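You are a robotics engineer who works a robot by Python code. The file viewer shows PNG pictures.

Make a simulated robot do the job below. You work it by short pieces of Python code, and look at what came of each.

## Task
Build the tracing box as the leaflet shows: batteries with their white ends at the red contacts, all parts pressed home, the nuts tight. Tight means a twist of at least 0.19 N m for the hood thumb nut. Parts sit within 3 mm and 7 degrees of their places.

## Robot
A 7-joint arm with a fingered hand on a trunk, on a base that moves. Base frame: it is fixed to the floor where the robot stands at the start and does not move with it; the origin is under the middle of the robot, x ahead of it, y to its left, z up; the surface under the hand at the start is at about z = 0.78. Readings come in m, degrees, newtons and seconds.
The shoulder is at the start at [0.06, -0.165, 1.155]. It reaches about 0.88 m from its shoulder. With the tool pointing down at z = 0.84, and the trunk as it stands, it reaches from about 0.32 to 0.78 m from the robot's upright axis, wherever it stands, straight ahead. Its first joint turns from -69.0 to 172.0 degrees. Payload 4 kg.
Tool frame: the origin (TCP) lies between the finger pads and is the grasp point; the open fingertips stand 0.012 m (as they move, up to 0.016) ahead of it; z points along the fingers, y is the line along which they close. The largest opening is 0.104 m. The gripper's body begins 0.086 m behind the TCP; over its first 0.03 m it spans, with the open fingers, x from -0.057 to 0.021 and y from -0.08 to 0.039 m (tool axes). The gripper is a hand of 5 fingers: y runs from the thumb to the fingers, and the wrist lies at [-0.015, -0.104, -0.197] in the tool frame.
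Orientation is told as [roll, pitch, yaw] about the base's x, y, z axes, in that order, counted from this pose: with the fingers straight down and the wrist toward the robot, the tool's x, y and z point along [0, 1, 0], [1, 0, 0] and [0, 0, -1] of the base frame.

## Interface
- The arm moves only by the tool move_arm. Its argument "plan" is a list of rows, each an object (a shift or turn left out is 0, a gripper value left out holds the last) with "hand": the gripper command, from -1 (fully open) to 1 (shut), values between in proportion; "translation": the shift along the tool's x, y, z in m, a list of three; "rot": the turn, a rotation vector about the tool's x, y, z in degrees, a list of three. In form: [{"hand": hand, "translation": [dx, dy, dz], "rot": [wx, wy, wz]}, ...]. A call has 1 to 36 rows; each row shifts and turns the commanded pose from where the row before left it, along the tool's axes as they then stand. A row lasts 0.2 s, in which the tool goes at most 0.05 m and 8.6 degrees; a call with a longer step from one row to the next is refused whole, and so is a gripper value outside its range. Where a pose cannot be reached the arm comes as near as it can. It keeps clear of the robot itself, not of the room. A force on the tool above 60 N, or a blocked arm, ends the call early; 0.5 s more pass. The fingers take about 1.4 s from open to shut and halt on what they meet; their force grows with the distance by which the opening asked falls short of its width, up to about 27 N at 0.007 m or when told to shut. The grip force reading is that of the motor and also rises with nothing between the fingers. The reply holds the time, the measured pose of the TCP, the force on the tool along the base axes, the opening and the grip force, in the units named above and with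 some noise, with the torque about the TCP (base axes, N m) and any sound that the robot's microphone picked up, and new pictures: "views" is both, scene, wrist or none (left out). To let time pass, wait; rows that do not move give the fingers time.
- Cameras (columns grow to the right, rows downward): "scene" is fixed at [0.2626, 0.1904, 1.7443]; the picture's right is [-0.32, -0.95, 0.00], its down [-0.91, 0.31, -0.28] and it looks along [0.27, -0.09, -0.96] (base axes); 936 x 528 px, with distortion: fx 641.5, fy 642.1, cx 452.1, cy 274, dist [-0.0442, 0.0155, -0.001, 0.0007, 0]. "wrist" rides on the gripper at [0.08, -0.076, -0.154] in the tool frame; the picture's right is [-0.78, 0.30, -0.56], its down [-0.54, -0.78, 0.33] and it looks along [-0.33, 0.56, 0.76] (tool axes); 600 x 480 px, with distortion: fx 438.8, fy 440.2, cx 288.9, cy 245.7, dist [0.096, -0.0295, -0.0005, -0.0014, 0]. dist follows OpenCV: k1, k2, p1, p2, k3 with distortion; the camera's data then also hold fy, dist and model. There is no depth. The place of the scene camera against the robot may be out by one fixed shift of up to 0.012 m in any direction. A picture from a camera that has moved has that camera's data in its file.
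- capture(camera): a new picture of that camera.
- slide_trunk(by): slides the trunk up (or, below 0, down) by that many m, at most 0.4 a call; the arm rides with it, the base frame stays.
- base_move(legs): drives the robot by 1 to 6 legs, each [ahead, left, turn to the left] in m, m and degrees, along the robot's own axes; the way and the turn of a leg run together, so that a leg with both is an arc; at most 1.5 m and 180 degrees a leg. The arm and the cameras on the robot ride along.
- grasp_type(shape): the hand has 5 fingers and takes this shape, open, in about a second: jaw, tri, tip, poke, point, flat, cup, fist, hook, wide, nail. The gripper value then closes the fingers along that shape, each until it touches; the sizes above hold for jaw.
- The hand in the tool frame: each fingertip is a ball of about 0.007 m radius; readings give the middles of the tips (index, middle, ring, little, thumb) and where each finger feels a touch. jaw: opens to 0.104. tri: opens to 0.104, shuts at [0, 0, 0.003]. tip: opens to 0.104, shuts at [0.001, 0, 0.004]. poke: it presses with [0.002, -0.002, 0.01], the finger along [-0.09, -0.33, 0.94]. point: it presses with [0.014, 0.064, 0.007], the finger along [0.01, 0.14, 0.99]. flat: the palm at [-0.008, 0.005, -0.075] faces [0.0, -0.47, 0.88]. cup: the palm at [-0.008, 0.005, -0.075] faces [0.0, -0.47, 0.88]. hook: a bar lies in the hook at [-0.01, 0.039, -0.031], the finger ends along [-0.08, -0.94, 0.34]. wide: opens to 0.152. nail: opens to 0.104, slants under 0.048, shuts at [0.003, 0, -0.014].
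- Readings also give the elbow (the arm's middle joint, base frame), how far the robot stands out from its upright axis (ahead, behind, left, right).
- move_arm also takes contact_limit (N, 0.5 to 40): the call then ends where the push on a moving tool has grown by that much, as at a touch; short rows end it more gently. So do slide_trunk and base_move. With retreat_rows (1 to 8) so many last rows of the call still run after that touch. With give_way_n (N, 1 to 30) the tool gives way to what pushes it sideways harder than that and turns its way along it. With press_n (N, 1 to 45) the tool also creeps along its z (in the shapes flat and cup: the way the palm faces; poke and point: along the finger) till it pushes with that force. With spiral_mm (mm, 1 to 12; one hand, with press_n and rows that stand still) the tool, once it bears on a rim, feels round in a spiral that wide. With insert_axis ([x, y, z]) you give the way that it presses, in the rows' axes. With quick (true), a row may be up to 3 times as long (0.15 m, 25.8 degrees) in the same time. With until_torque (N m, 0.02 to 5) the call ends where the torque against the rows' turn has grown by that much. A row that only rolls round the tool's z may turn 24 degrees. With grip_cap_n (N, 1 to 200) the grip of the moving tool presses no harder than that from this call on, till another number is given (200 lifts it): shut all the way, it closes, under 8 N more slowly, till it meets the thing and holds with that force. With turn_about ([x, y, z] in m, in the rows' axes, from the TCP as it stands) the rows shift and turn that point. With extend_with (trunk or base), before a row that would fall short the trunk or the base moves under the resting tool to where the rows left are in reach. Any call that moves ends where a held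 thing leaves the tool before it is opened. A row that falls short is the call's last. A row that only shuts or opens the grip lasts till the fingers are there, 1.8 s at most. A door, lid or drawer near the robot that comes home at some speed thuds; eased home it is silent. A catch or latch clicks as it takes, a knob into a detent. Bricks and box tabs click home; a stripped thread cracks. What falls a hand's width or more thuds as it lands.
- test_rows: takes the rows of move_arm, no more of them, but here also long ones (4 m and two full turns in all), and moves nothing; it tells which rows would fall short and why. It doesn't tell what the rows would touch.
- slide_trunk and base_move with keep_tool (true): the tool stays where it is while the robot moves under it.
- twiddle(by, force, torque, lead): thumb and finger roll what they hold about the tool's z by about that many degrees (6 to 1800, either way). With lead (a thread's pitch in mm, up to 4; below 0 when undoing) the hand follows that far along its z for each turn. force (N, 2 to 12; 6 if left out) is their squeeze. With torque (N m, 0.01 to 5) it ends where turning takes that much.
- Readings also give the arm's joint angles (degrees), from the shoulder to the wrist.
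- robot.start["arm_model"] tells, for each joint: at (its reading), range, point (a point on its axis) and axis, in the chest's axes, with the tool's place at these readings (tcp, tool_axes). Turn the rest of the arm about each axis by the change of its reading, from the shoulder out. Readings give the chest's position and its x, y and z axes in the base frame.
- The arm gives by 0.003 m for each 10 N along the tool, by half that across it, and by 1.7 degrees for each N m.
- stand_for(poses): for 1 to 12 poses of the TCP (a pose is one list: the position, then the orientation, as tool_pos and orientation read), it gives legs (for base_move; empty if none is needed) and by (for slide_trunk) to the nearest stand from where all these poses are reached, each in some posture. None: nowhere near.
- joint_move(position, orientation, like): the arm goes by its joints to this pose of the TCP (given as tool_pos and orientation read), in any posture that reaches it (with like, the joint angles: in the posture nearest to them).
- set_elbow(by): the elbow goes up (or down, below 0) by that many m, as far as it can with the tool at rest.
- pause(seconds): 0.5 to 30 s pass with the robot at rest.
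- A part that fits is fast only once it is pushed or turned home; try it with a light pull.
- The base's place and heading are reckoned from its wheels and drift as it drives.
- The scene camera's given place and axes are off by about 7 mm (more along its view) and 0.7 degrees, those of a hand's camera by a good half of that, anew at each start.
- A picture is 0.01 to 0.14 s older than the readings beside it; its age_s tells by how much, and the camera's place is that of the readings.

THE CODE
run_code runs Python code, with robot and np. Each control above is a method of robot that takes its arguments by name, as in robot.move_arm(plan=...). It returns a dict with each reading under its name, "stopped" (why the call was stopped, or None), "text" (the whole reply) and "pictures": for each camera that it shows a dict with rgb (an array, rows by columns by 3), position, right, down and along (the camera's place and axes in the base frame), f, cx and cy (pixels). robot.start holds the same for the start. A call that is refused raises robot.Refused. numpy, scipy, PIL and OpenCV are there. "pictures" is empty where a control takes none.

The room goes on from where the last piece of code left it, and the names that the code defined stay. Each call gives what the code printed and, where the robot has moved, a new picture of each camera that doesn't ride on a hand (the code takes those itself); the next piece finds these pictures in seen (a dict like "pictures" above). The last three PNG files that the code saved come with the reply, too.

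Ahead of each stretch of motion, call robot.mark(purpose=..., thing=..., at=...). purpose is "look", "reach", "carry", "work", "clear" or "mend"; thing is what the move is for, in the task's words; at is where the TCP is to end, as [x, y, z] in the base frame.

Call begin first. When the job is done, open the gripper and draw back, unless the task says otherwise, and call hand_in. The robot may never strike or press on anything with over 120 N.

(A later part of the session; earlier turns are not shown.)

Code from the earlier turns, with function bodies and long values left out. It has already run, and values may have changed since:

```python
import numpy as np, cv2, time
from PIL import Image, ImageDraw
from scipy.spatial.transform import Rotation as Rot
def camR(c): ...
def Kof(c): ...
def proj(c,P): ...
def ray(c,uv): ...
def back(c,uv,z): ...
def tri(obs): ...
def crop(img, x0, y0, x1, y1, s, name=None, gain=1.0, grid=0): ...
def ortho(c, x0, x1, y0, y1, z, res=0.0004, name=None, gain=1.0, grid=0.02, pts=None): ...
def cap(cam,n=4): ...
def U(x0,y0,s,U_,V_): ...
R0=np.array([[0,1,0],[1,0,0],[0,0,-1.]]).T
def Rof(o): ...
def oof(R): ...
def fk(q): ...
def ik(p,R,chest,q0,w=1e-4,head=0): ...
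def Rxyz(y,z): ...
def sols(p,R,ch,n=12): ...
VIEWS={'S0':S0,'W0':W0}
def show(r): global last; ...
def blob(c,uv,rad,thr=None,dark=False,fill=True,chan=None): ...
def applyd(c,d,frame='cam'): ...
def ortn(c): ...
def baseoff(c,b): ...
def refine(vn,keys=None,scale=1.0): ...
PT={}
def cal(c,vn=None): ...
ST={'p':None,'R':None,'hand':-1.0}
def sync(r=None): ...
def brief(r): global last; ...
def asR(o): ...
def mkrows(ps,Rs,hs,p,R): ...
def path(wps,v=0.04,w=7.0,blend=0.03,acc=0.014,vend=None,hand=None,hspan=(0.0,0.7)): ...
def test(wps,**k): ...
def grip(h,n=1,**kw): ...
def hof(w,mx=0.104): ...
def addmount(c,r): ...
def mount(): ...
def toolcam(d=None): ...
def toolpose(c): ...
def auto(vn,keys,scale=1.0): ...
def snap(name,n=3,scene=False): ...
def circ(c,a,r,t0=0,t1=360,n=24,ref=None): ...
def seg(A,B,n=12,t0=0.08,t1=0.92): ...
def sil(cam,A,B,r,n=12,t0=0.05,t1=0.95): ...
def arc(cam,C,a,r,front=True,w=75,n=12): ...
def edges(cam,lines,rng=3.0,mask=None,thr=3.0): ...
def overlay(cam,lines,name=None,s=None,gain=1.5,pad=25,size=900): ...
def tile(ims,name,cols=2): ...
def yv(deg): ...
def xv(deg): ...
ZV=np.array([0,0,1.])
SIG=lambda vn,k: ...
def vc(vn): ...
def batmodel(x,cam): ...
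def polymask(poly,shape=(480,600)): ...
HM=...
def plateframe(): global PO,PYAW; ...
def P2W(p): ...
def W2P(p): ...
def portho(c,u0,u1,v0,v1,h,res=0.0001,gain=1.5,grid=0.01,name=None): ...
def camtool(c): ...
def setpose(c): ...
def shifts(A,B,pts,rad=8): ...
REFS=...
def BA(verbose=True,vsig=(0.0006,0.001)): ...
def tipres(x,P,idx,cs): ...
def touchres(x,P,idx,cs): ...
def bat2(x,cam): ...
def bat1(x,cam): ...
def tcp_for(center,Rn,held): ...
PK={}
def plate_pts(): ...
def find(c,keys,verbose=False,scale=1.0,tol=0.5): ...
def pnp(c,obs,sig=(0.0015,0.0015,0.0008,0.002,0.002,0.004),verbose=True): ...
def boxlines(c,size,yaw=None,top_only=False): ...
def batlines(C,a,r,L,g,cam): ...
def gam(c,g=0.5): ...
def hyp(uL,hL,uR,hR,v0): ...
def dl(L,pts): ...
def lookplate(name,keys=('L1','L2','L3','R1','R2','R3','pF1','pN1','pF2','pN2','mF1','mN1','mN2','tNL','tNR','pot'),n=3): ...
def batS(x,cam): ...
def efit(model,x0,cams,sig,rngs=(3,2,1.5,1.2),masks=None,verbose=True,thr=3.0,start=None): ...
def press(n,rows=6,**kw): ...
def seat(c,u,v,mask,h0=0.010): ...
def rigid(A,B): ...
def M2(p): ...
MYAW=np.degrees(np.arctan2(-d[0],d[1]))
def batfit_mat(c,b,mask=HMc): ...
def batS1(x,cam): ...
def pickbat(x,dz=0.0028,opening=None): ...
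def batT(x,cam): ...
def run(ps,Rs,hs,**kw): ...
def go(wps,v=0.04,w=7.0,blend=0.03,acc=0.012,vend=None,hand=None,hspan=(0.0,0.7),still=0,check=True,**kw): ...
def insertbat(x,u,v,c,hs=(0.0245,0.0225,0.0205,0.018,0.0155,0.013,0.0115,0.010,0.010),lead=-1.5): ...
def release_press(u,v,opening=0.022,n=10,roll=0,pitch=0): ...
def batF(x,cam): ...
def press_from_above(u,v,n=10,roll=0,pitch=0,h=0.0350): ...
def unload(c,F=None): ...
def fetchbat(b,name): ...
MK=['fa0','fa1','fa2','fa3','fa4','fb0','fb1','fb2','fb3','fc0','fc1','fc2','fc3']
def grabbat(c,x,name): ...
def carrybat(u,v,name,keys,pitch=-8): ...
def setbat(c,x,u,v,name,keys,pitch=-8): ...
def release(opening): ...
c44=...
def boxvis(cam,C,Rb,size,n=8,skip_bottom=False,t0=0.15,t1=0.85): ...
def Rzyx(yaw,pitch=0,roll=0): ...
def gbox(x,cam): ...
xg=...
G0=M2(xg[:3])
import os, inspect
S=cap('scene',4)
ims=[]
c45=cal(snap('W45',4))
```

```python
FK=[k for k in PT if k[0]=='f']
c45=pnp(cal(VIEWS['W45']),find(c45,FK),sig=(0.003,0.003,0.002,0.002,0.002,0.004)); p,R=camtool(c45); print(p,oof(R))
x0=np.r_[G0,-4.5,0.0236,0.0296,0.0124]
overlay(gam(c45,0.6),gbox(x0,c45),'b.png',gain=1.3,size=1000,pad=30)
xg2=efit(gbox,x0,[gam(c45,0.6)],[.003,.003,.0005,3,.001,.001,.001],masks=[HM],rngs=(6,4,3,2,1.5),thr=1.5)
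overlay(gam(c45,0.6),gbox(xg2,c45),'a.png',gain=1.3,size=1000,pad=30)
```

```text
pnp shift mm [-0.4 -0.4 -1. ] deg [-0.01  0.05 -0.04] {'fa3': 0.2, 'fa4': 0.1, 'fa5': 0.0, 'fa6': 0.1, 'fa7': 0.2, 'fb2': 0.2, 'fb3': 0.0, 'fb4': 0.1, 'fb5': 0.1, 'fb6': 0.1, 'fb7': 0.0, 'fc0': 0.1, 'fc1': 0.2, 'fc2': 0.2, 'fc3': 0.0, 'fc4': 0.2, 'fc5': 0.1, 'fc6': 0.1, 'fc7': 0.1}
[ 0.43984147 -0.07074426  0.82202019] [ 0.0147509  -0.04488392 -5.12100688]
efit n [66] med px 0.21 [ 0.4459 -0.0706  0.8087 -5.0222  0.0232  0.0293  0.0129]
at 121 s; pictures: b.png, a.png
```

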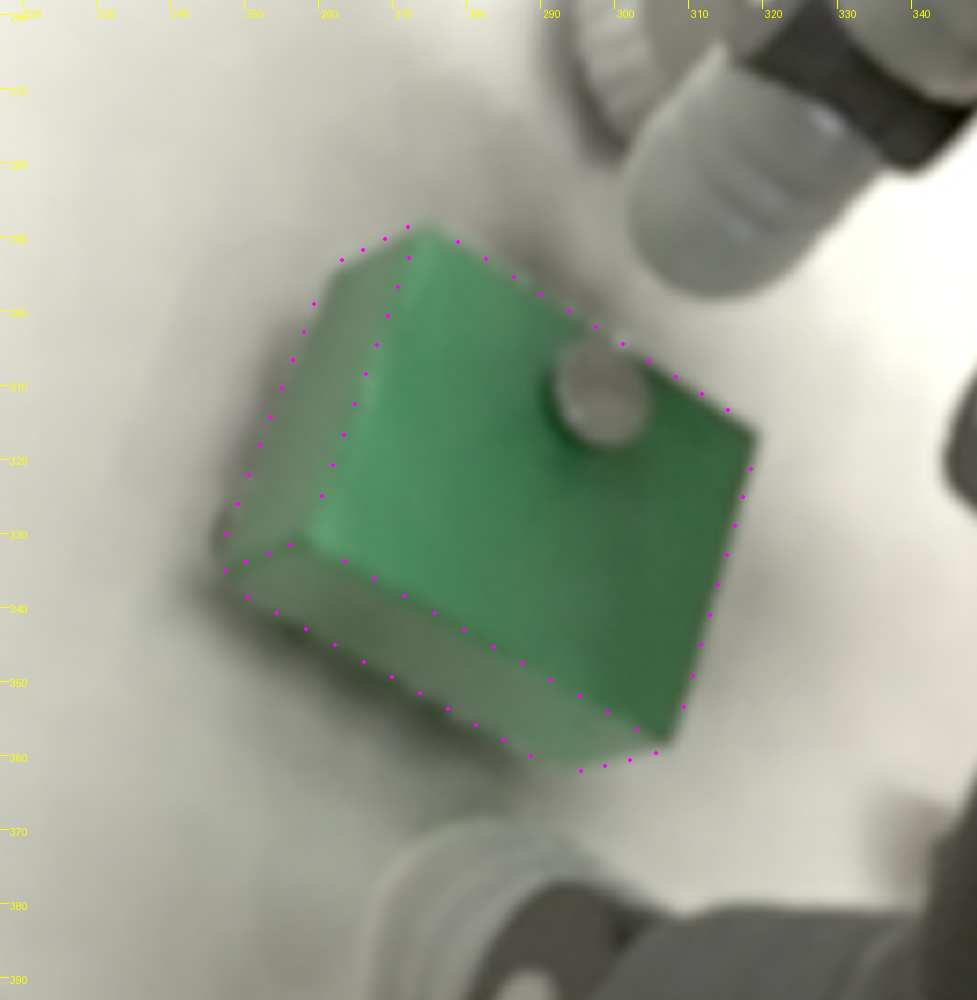

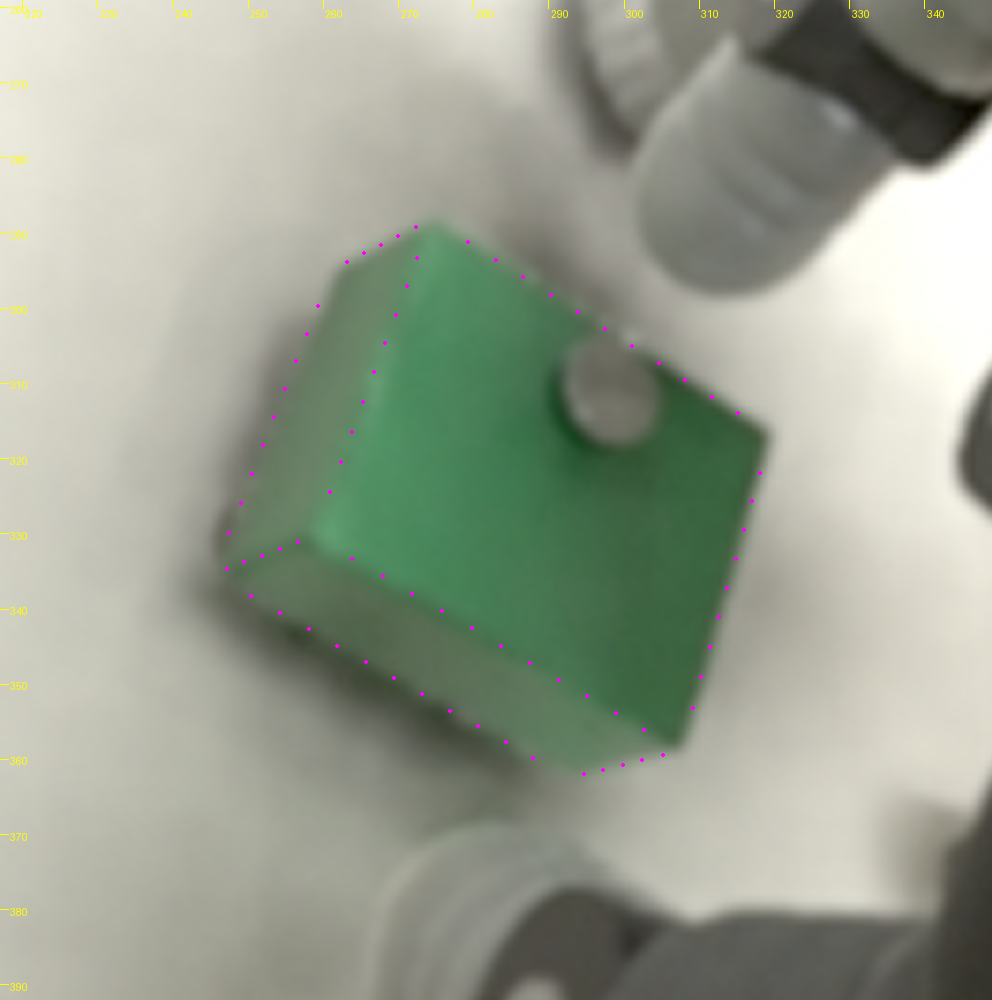

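```python
print('nut',back(c45,(312,258),0.797))
setpose(c45); GS=xg2[4:7].copy(); Cg=np.r_[xg2[:2],xg2[2]-GS[2]/2]
Rg=Rof([0,0,-4.9]); held=np.array([0.0005,-0.0005,0.0030]); t=Cg-Rg@held
p0=ST['p'].copy()
r=go([([t[0]-0.001,t[1],p0[2]-0.005],Rg),(t,Rg)],v=0.012,acc=0.006,blend=0.004,still=1,check=False,hand=hof(0.034),hspan=(0.3,0.9))
c46=cal(snap('W46',2)); c46=pnp(c46,find(c46,FK),verbose=False); p,R=camtool(c46); print('off mm',((R.T@(Cg-p)-held)*1000).round(1),oof(R))
Image.fromarray(np.clip(gam(c46,0.7)['rgb'],0,255).astype(np.uint8)).resize((1200,960),Image.LANCZOS).save('a.png')
```

```text
nut [ 0.49345084 -0.08068824  0.797     ]
tool in map [ 0.4398 -0.0707  0.822 ] [ 0.01 -0.04 -5.12]  reading-map mm [ 0.5 -0.4  0.3]
time_s: 121.9 | tool_pos: [0.449, -0.0708, 0.8067] | orientation: [0.0, -0.1, -4.5] | wrist_force: [-0.7, 1.2, -0.5] | torque: [0.0, -0.02, 0.05] | opening: 0.0344 | gripper_force: 0.1 | fingertips: [[-0.0004, 0.0238, 0.0044], [-0.0084, -0.004, -0.0482], [-0.025, -0.0068, -0.0549], [-0.036, -0.0079, -0.0625], [0.0002, -0.0261, 0.0034]] | joint angles: [59.5, 79.1, -91.9, 136.3, 23.4, -62.3, 81.7] | elbow: [0.1827, -0.3337, 1.1075] | joints allow a turn about the tool's z of: [90.0, -40.0]
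   err mm [2.7 0.3 1.5] deg [-0.01 -0.1   0.4 ]
mount [ 0.0801 -0.0759 -0.1546] [-0.13 -0.09  0.02]
off mm [-0.5 -2.   1. ] [ 0.00845243  0.07793813 -4.63183045]
at 122 s; pictures: scene, a.png
```

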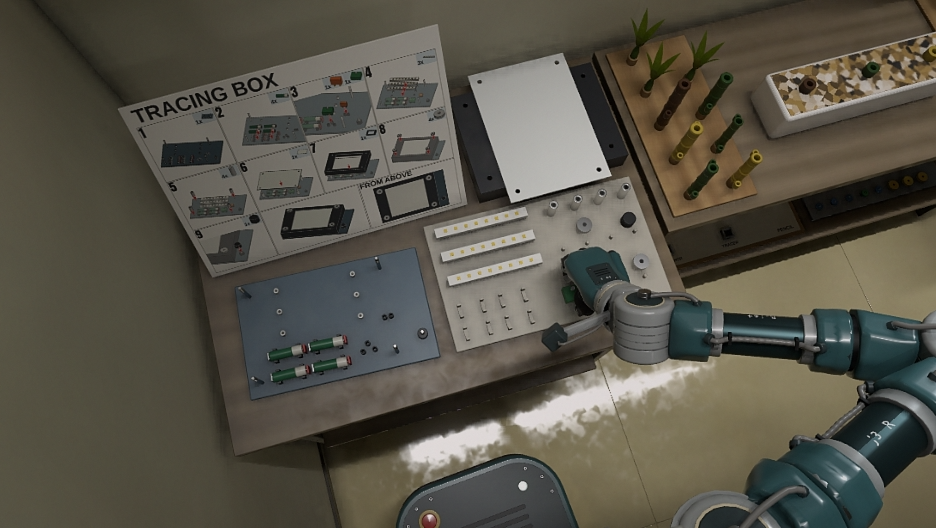

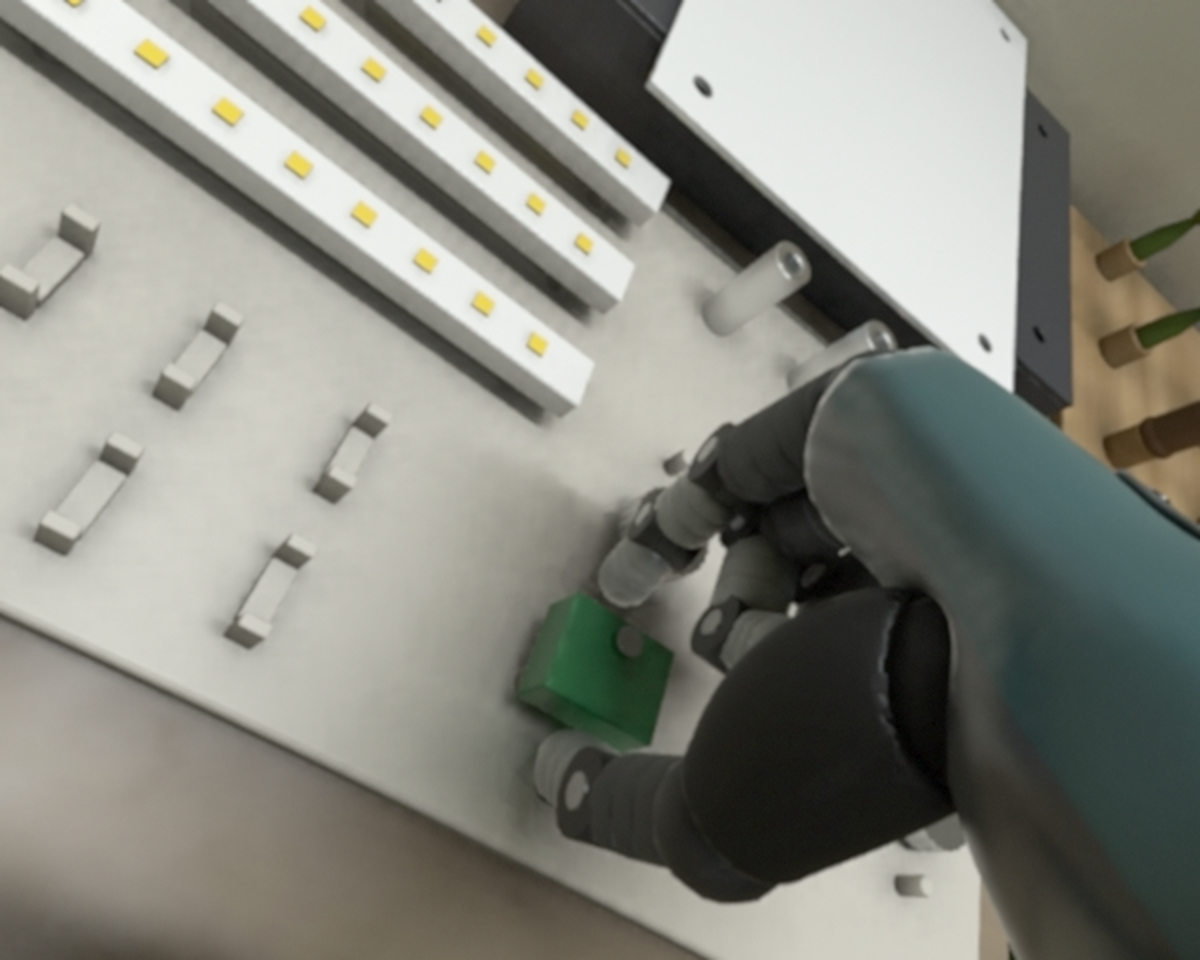

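```python
setpose(c46); R=ST['R']; t=ST['p']+R@np.array([-0.0003,-0.0014,0.0004])
r=run([t,t],[R]*2,[None,1.0],grip_cap_n=6.5)
c47=cal(snap('W47',3)); c47=pnp(c47,find(c47,FK),verbose=False); p,R=camtool(c47)
def gheld(x,cam):
    p,R=camtool(cam); Rb=R@R0.T@Rzyx(x[3],x[4],x[5]) ; return boxvis(cam,p+R@x[:3],Rb,GS)
def helddraw(x,cam): return gheld(x,cam)
x0=np.r_[R.T@(Cg-p),-5.0-oof(R)[2],0,0]; print(x0.round(4))
Image.fromarray(np.clip(gam(c47,0.7)['rgb'],0,255).astype(np.uint8)).resize((1200,960),Image.LANCZOS).save('a.png')
overlay(gam(c47,0.6),gheld(x0,c47),'b.png',gain=1.3,size=1000,pad=30)
```

```text
tool in map [ 0.4483 -0.0707  0.8063] [ 0.01  0.08 -4.63]  reading-map mm [ 0.7 -0.1  0.4]
time_s: 123.6 | tool_pos: [0.4484, -0.0716, 0.8058] | orientation: [0.0, -0.1, -4.5] | wrist_force: [-0.4, -0.3, 0.3] | torque: [0.04, 0.01, 0.01] | opening: 0.0214 | gripper_force: 7.1 | fingertips: [[0.0005, 0.016, 0.0039], [-0.0078, -0.0031, -0.0532], [-0.0246, -0.007, -0.06], [-0.036, -0.0072, -0.0657], [0.0001, -0.0193, 0.0024]] | touch: [[0.0007, 0.0112, 0.0038], -, -, -, [0.0005, -0.0128, 0.0018]] | joint angles: [59.4, 79.3, -92.0, 136.4, 23.2, -62.2, 81.8] | elbow: [0.1807, -0.3357, 1.1087] | joints allow a turn about the tool's z of: [90.0, -40.0]
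   err mm [ 1.5 -0.7 -0.1] deg [-0.02 -0.18  0.13]
mount [ 0.0797 -0.0758 -0.1549] [-0.08 -0.04  0.06]
[ 0.0005 -0.0015  0.0033 -0.3415  0.      0.    ]
at 124 s; pictures: scene, a.png, b.png
```

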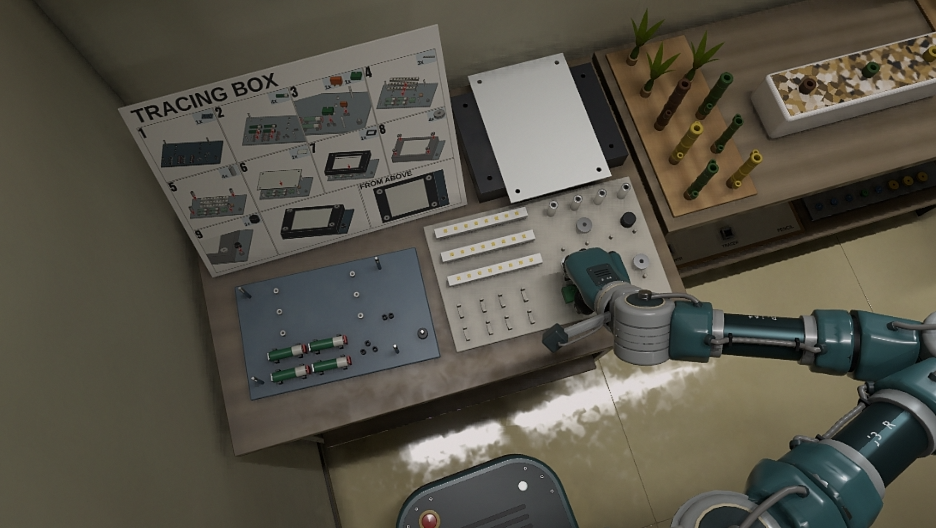

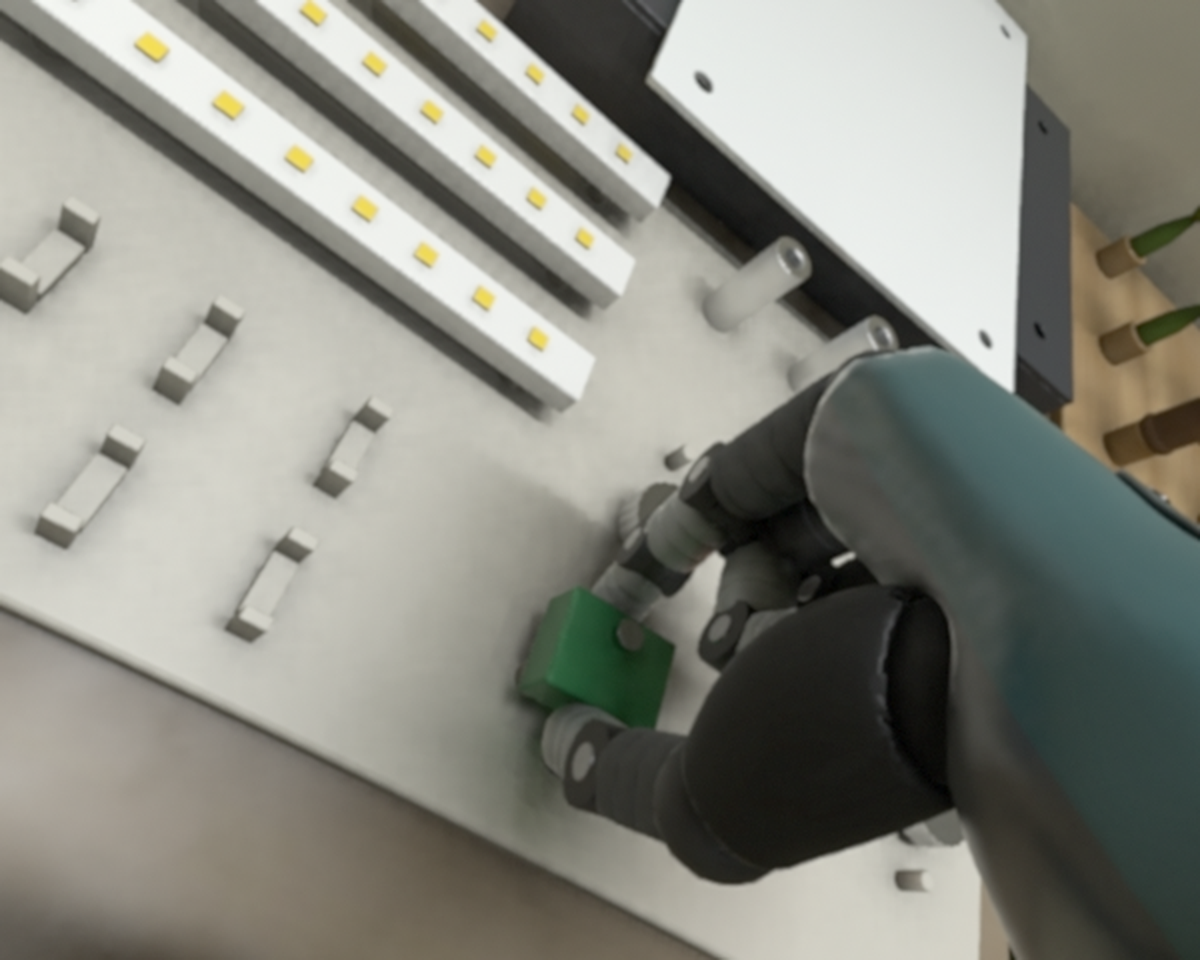

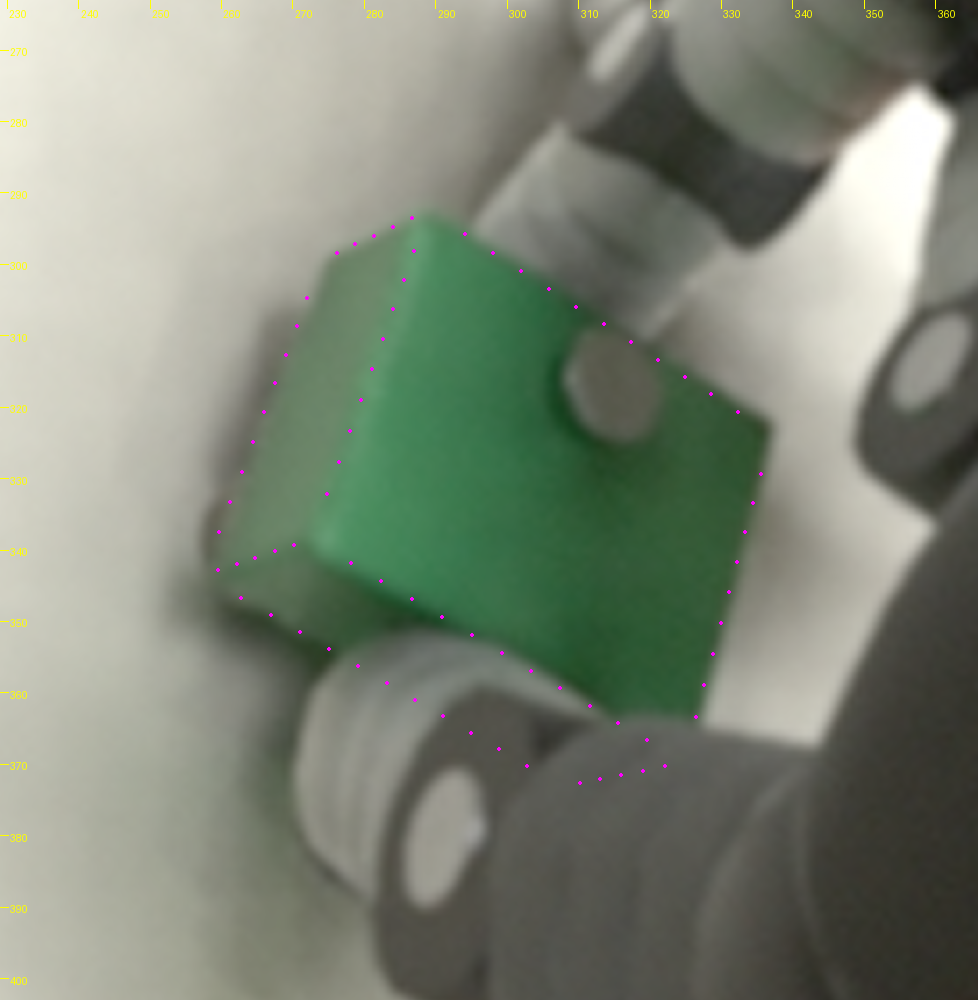

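```python
gp={k:PK[k][:2] for k in('G1','G2','G3')}; gc=np.array([(gp['G2'][0]+(gp['G1'][0]+gp['G3'][0])/2)/2,np.mean([gp[k][1] for k in gp])]); print(gc*1000,{k:((gp[k]-gc)*1000).round(1) for k in gp})
def socks(cam,C,yaw,offs,r=0.0043,z0=0.789,z1=0.7962):
    L=[]
    for o in offs:
        q=np.r_[C[:2],0]+xv(yaw)*o[0]+yv(yaw)*o[1]
        L+=[circ(q+ZV*z0,ZV,r,n=24),circ(q+ZV*z1,ZV,r,n=24)]
    return L
offs=[gp[k]-gc for k in gp]
ims=[overlay(gam(c45,0.5),socks(c45,Cg,-4.9,offs),None,gain=1.2,size=700,pad=25),overlay(gam(c45,0.5),[np.array([Cg+[0.018,0.018,0],Cg-[0.018,0.018,0.01]])],None,gain=1.2,size=700,pad=35)]
w3=vc('W3'); 
ims+=[overlay(gam(w3,0.6),socks(w3,xg[:2],-3.4,offs),None,gain=1.1,size=700,pad=25),overlay(gam(w3,0.6),[np.array([np.r_[xg[:2],0.79]+[0.012,0.012,0],np.r_[xg[:2],0.79]-[0.012,0.012,0.0]])],None,gain=1.1,size=700,pad=35)]
tile(ims,'a.png')
```

```text
[-51.66799097 -61.9784342 ] {'G1': array([-5.6,  9.1]), 'G2': array([ 5.6, -0.2]), 'G3': array([-5.6, -8.9])}
at 124 s; pictures: a.png
```

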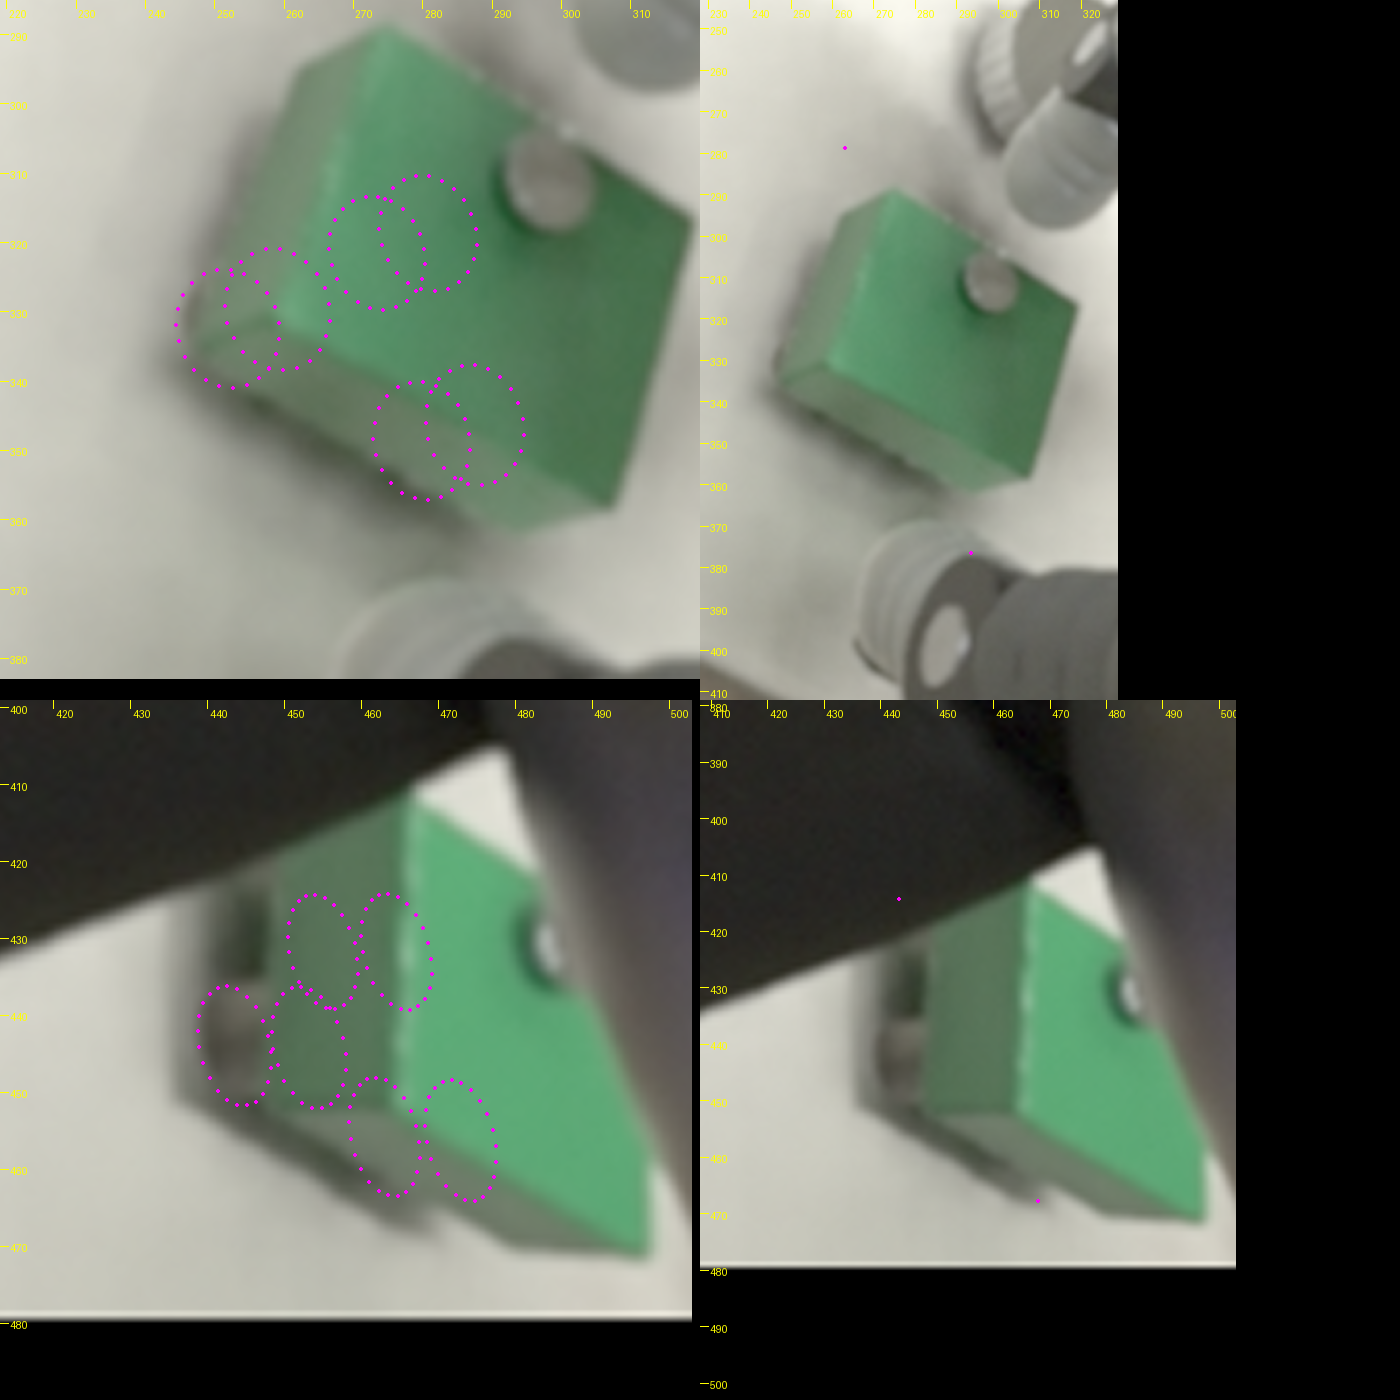

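```python
setpose(c47); HG=x0.copy()
Rn=Rof([0,0,PYAW-HG[3]]); t=P2W([gc[0],gc[1],0.0265])-Rn@HG[:3]; tf=t-[0,0,0.0125]
robot.mark(purpose='carry',thing='green module',at=[float(v) for v in tf])
p0=ST['p'].copy()
r=go([(p0+[0,0,0.030],None),([0.478,0.0,0.858],None),([0.480,0.16,0.870],Rn),([t[0],t[1],0.872],Rn),(t,Rn)],blend=0.022,acc=0.009,still=1)
c48=lookplate('W48',keys=('L1','L2','L3','R1','R2','R3','O1','O2','pF1','pN1','pF2','pN2','mF1','mN1','mN2','tNR','pot'),n=4)
Image.fromarray(np.clip(gam(c48,0.7)['rgb'],0,255).astype(np.uint8)).resize((1200,960),Image.LANCZOS).save('a.png')
overlay(gam(c48,0.5),gheld(HG,c48)+socks(c48,P2W([gc[0],gc[1],0]),PYAW,offs,z1=0.7967),'b.png',gain=1.4,size=1000,pad=30)
```

```text
tool in map [ 0.4473 -0.0712  0.8055] [ 0.01  0.04 -4.66]  reading-map mm [ 1.1 -0.4  0.3]
time_s: 127.1 | tool_pos: [0.4737, 0.2476, 0.8174] | orientation: [0.3, 0.2, -6.1] | wrist_force: [0.1, 0.4, -0.4] | torque: [0.01, -0.02, 0.01] | opening: 0.0214 | gripper_force: 6.3 | fingertips: [[0.0005, 0.016, 0.0039], [-0.0083, -0.003, -0.059], [-0.0248, -0.0041, -0.0662], [-0.037, -0.005, -0.0704], [0.0001, -0.0178, 0.0017]] | touch: [[0.0005, 0.0107, 0.0039], -, -, -, [0.0004, -0.0135, 0.0016]] | joint angles: [65.3, 15.4, -92.8, 116.6, 28.7, -102.3, 102.9] | elbow: [0.4123, -0.0742, 1.0123] | joints allow a turn about the tool's z of: [70.0, -260.0]
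   err mm [-1.3 -1.6 -1.5] deg [ 0.32  0.17 -0.11]
mount [ 0.08   -0.0756 -0.1554] [-0.09  0.07 -0.09]
pnp shift mm [ 0.3  0.7 -0.6] deg [-0.05 -0.02 -0.04] {'L1': 0.1, 'L2': 0.2, 'L3': 0.1, 'R1': 0.2, 'R2': 0.2, 'R3': 0.0, 'pF2': 15.4, 'pN2': 15.5, 'mN2': 13.8}
tool in plate mm [-50.8 -63.9  29.1] [ 0.12  0.24 -6.15]
at 127 s; pictures: scene, a.png, b.png
```

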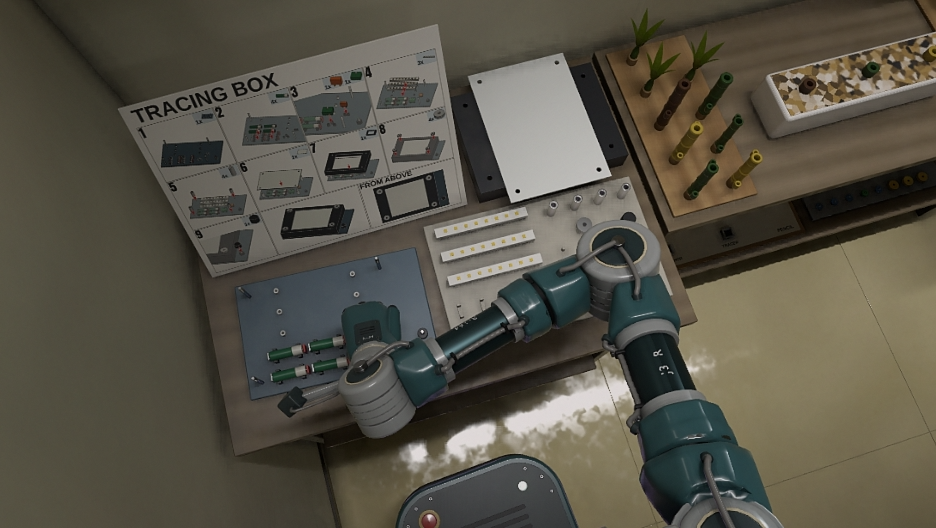

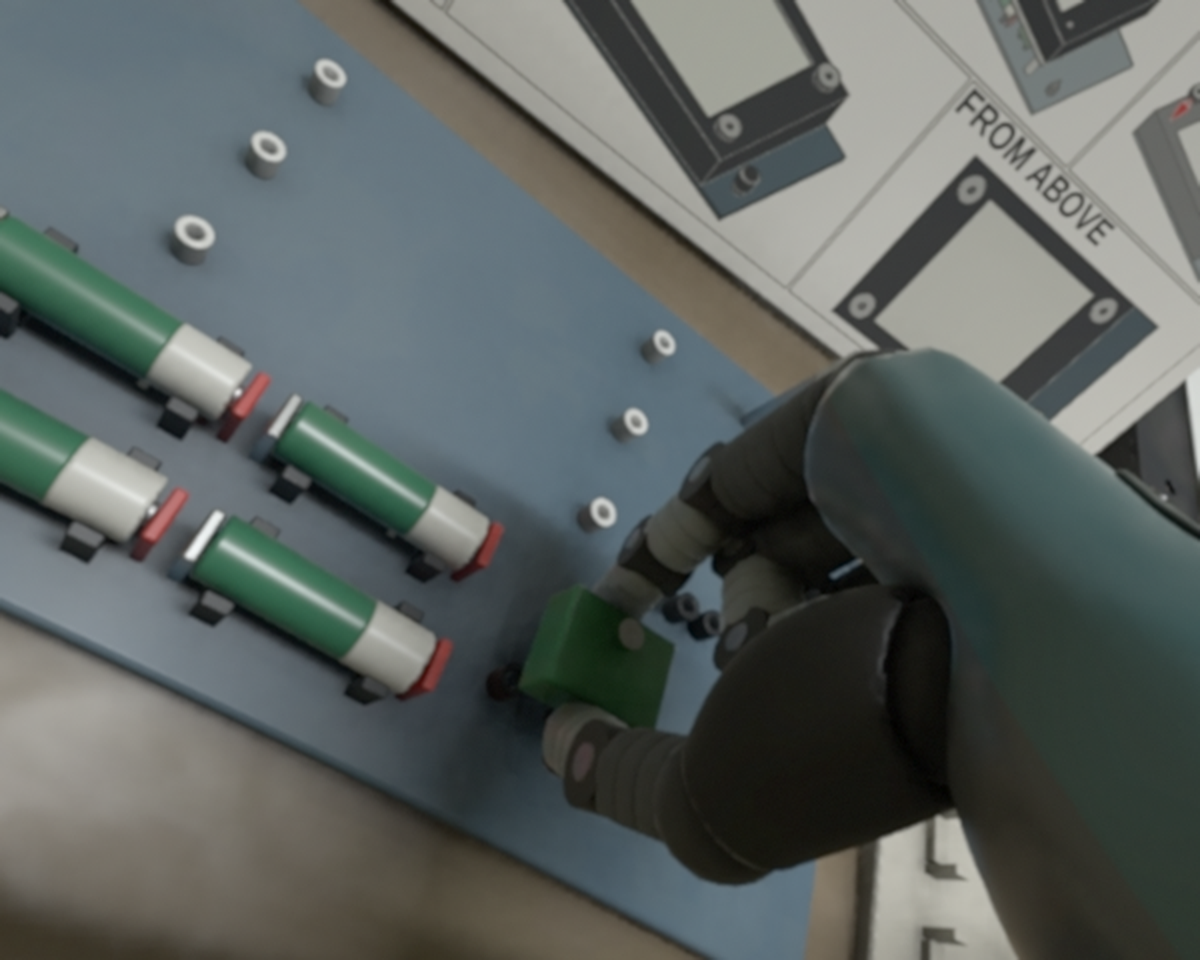

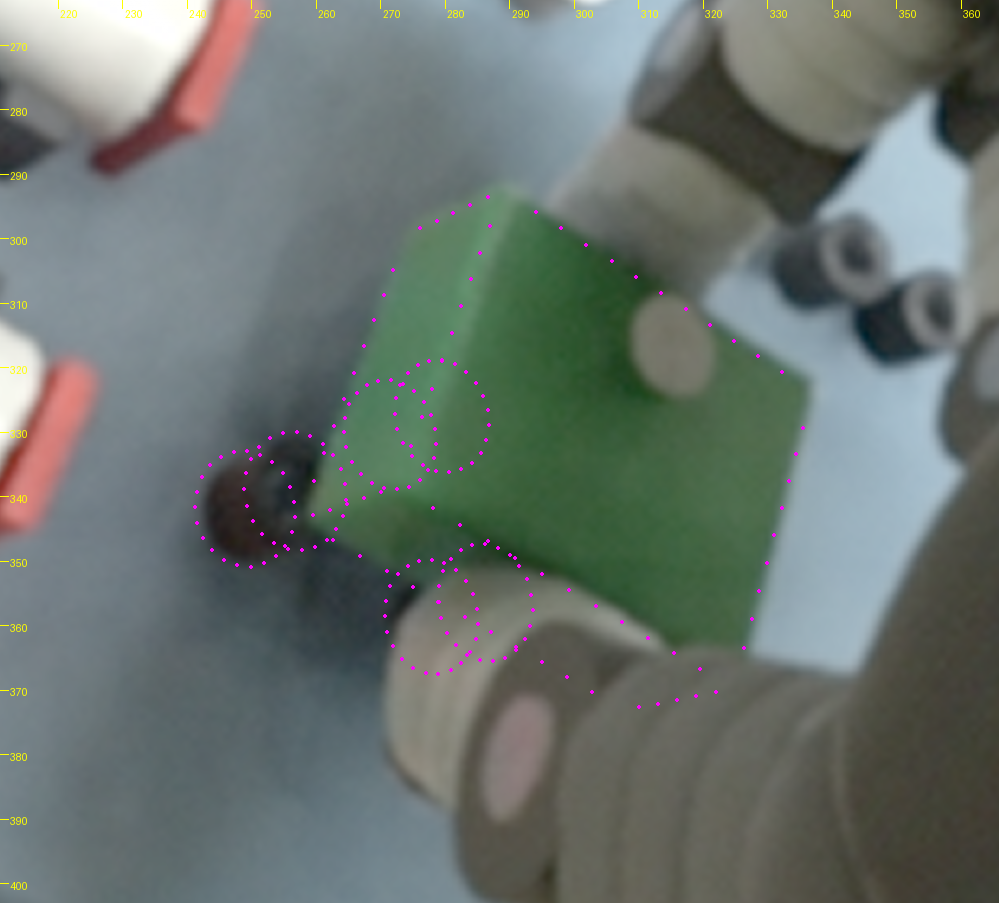

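```python
LK=('L1','L2','L3','R1','R2','R3','tNR','pot')
HMg=polymask([(268,352),(290,349),(312,361),(345,362),(345,300),(600,100),(600,480),(268,480)])
c48=pnp(cal(VIEWS['W48']),find(c48,LK))
HG=efit(gheld,HG,[gam(c48,0.5)],[.001,.001,.0003,2,2,2],masks=[HMg],rngs=(3,2,1.5),thr=1.0)
def where(c,H):
    p,R=camtool(c); Rb=R@R0.T@Rzyx(*H[3:6]); e=Rot.from_matrix(Rzyx(PYAW).T@Rb).as_euler('xyz',degrees=True)
    q=W2P(p+R@H[:3]); print('part in plate mm',(q*1000).round(2),'rpy',e.round(2)); return q,e
def pose_for(uvh,H,yaw=0,level=1.0):
    Rn=Rzyx(PYAW+yaw)@Rzyx(H[3],H[4]*level,H[5]*level).T@R0
    return P2W(uvh)-Rn@H[:3],Rn
where(c48,HG); setpose(c48)
t,Rn=pose_for([gc[0],gc[1],0.0228],HG,level=0.5)
r=run([(ST['p']+t)/2,t,t],[Rn]*3,[None]*3)
c49=lookplate('W49',LK,3); HG=efit(gheld,HG,[gam(c49,0.5)],[.001,.001,.0001,1,1,1],masks=[HMg],rngs=(2,1.5),thr=1.0); where(c49,HG); print(gc*1000)
overlay(gam(c49,0.5),gheld(HG,c49)+socks(c49,P2W([gc[0],gc[1],0]),PYAW,offs,z1=0.7967),'b.png',gain=1.4,size=1000,pad=30)
```

```text
pnp shift mm [ 0.5  0.6 -0.5] deg [-0.02  0.    0.01] {'L1': 0.0, 'L2': 0.1, 'L3': 0.0, 'R1': 0.1, 'R2': 0.1, 'R3': 0.2}
efit n [55] med px 0.34 [ 3.0000e-04 -1.1000e-03  3.2000e-03  1.1185e+00 -1.2620e-01  3.2926e+00]
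part in plate mm [-51.79 -63.77  25.97] rpy [3.45 0.14 1.35]
tool in map [0.4743 0.2477 0.8182] [ 0.15  0.27 -6.09]  reading-map mm [-0.6 -0.1 -0.8]
time_s: 127.7 | tool_pos: [0.4743, 0.2509, 0.815] | orientation: [-1.9, 0.0, -7.4] | wrist_force: [-0.2, 0.8, -0.2] | torque: [-0.03, 0.02, 0.0] | opening: 0.0214 | gripper_force: 7.2 | fingertips: [[0.0005, 0.016, 0.0039], [-0.0083, -0.003, -0.059], [-0.0248, -0.0041, -0.0662], [-0.037, -0.005, -0.0704], [0.0001, -0.0178, 0.0017]] | touch: [[0.0017, 0.0114, 0.0036], -, -, -, [-0.0001, -0.0126, 0.0017]] | joint angles: [65.4, 13.4, -93.0, 114.6, 29.1, -104.5, 103.0] | elbow: [0.4148, -0.0602, 1.0107] | joints allow a turn about the tool's z of: [70.0, -260.0]
   err mm [-0.3  1.4 -0. ] deg [-0.25  0.    0.05]
mount [ 0.0796 -0.0756 -0.1565] [-0.04 -0.04  0.02]
pnp shift mm [ 0.9 -0.6 -0.8] deg [-0.02 -0.    0.05] {'L1': 0.0, 'L2': 0.1, 'L3': 0.0, 'R1': 0.1, 'R2': 0.1, 'R3': 0.2}
tool in plate mm [-50.  -61.7  27.3] [-1.89  0.05 -7.38]
efit n [55] med px 0.28 [ 3.0000e-04 -1.1000e-03  3.2000e-03  9.7760e-01 -2.3910e-01  3.2937e+00]
part in plate mm [-51.04 -61.5   24.15] rpy [ 1.4  -0.16 -0.06]
[-51.66799097 -61.9784342 ]
at 128 s; pictures: scene, b.png
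```

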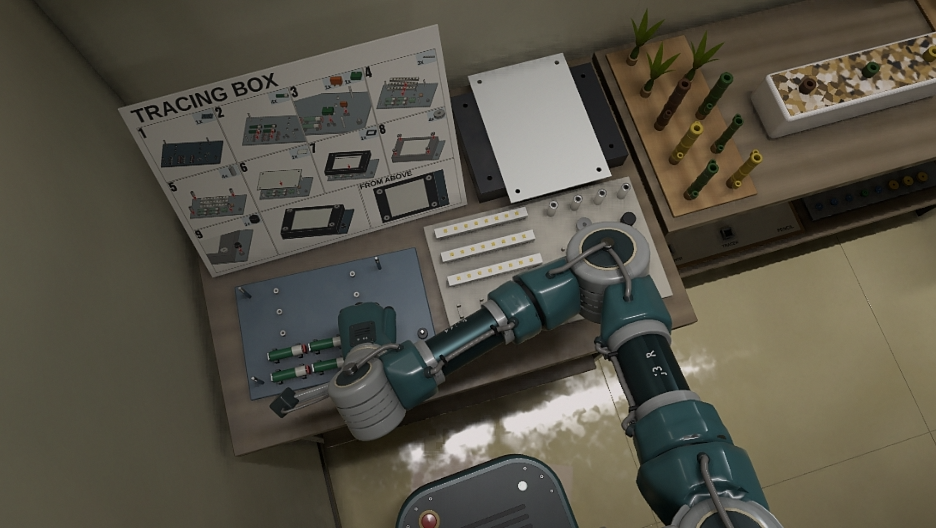

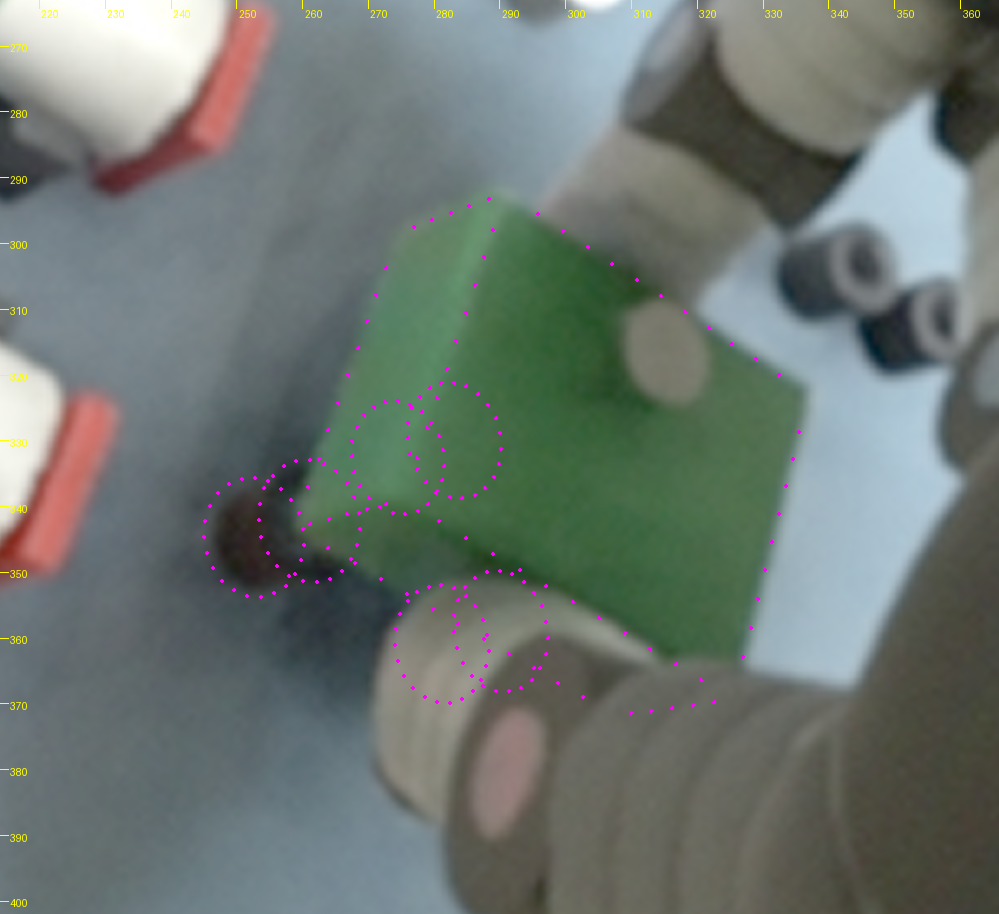

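```python
setpose(c49); R=ST['R']
hs_=[0.0225,0.0205,0.0185,0.0165,0.0150,0.0138,0.0138]
ps=[tcp_for(P2W([gc[0],gc[1]-0.0002,h]),R,HG[:3]) for h in hs_]
r=run(ps,[R]*len(ps),[None]*len(ps),contact_limit=5)
c50=lookplate('W50',LK,3); H2=efit(gheld,HG,[gam(c50,0.5)],[.001,.001,.0005,2,2,2],masks=[HMg],rngs=(3,2,1.5),thr=1.0); where(c50,H2)
overlay(gam(c50,0.5),gheld(H2,c50)+socks(c50,P2W([gc[0],gc[1],0]),PYAW,offs,z1=0.7967),'b.png',gain=1.4,size=1000,pad=30)
```

```text
tool in map [0.4753 0.25   0.8164] [-1.89  0.05 -7.38]  reading-map mm [-1.   0.9 -1.4]
time_s: 129.4 | tool_pos: [0.4747, 0.2499, 0.81] | orientation: [-1.8, 0.0, -7.3] | wrist_force: [-1.4, 0.4, 1.9] | torque: [0.0, 0.01, 0.02] | opening: 0.0203 | gripper_force: 6.4 | fingertips: [[0.0001, 0.0153, 0.0048], [-0.0083, -0.003, -0.059], [-0.0248, -0.0041, -0.0662], [-0.037, -0.005, -0.0704], [0.0005, -0.0192, 0.0026]] | touch: [[-0.0005, 0.0099, 0.004], -, -, -, [-0.0007, -0.0146, 0.0034]] | joint angles: [64.8, 13.6, -93.4, 114.3, 28.5, -103.9, 102.9] | elbow: [0.4143, -0.0628, 1.0072] | joints allow a turn about the tool's z of: [70.0, -260.0] | stopped in row 6: the force on the tool changed by as much as was asked; the commanded pose now lies on the row's line, as far along as the tool got
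   err mm [0.1 0.6 4. ] deg [ 0.09 -0.06  0.08]
mount [ 0.0791 -0.0761 -0.1544] [-0.09 -0.03 -0.04]
pnp shift mm [1.3 0.6 0.4] deg [ 0.   -0.02  0.01] {'L1': 0.0, 'L2': 0.1, 'L3': 0.1, 'R1': 0.1, 'R2': 0.1, 'R3': 0.1}
tool in plate mm [-49.7 -62.1  21.5] [-1.82  0.08 -7.31]
efit n [51] med px 0.24 [-0.0000e+00 -1.7000e-03  2.9000e-03  1.6431e+00 -1.1780e-01  3.1292e+00]
part in plate mm [-51.39 -62.19  18.57] rpy [1.31 0.01 0.66]
at 129 s; pictures: scene, b.png
```

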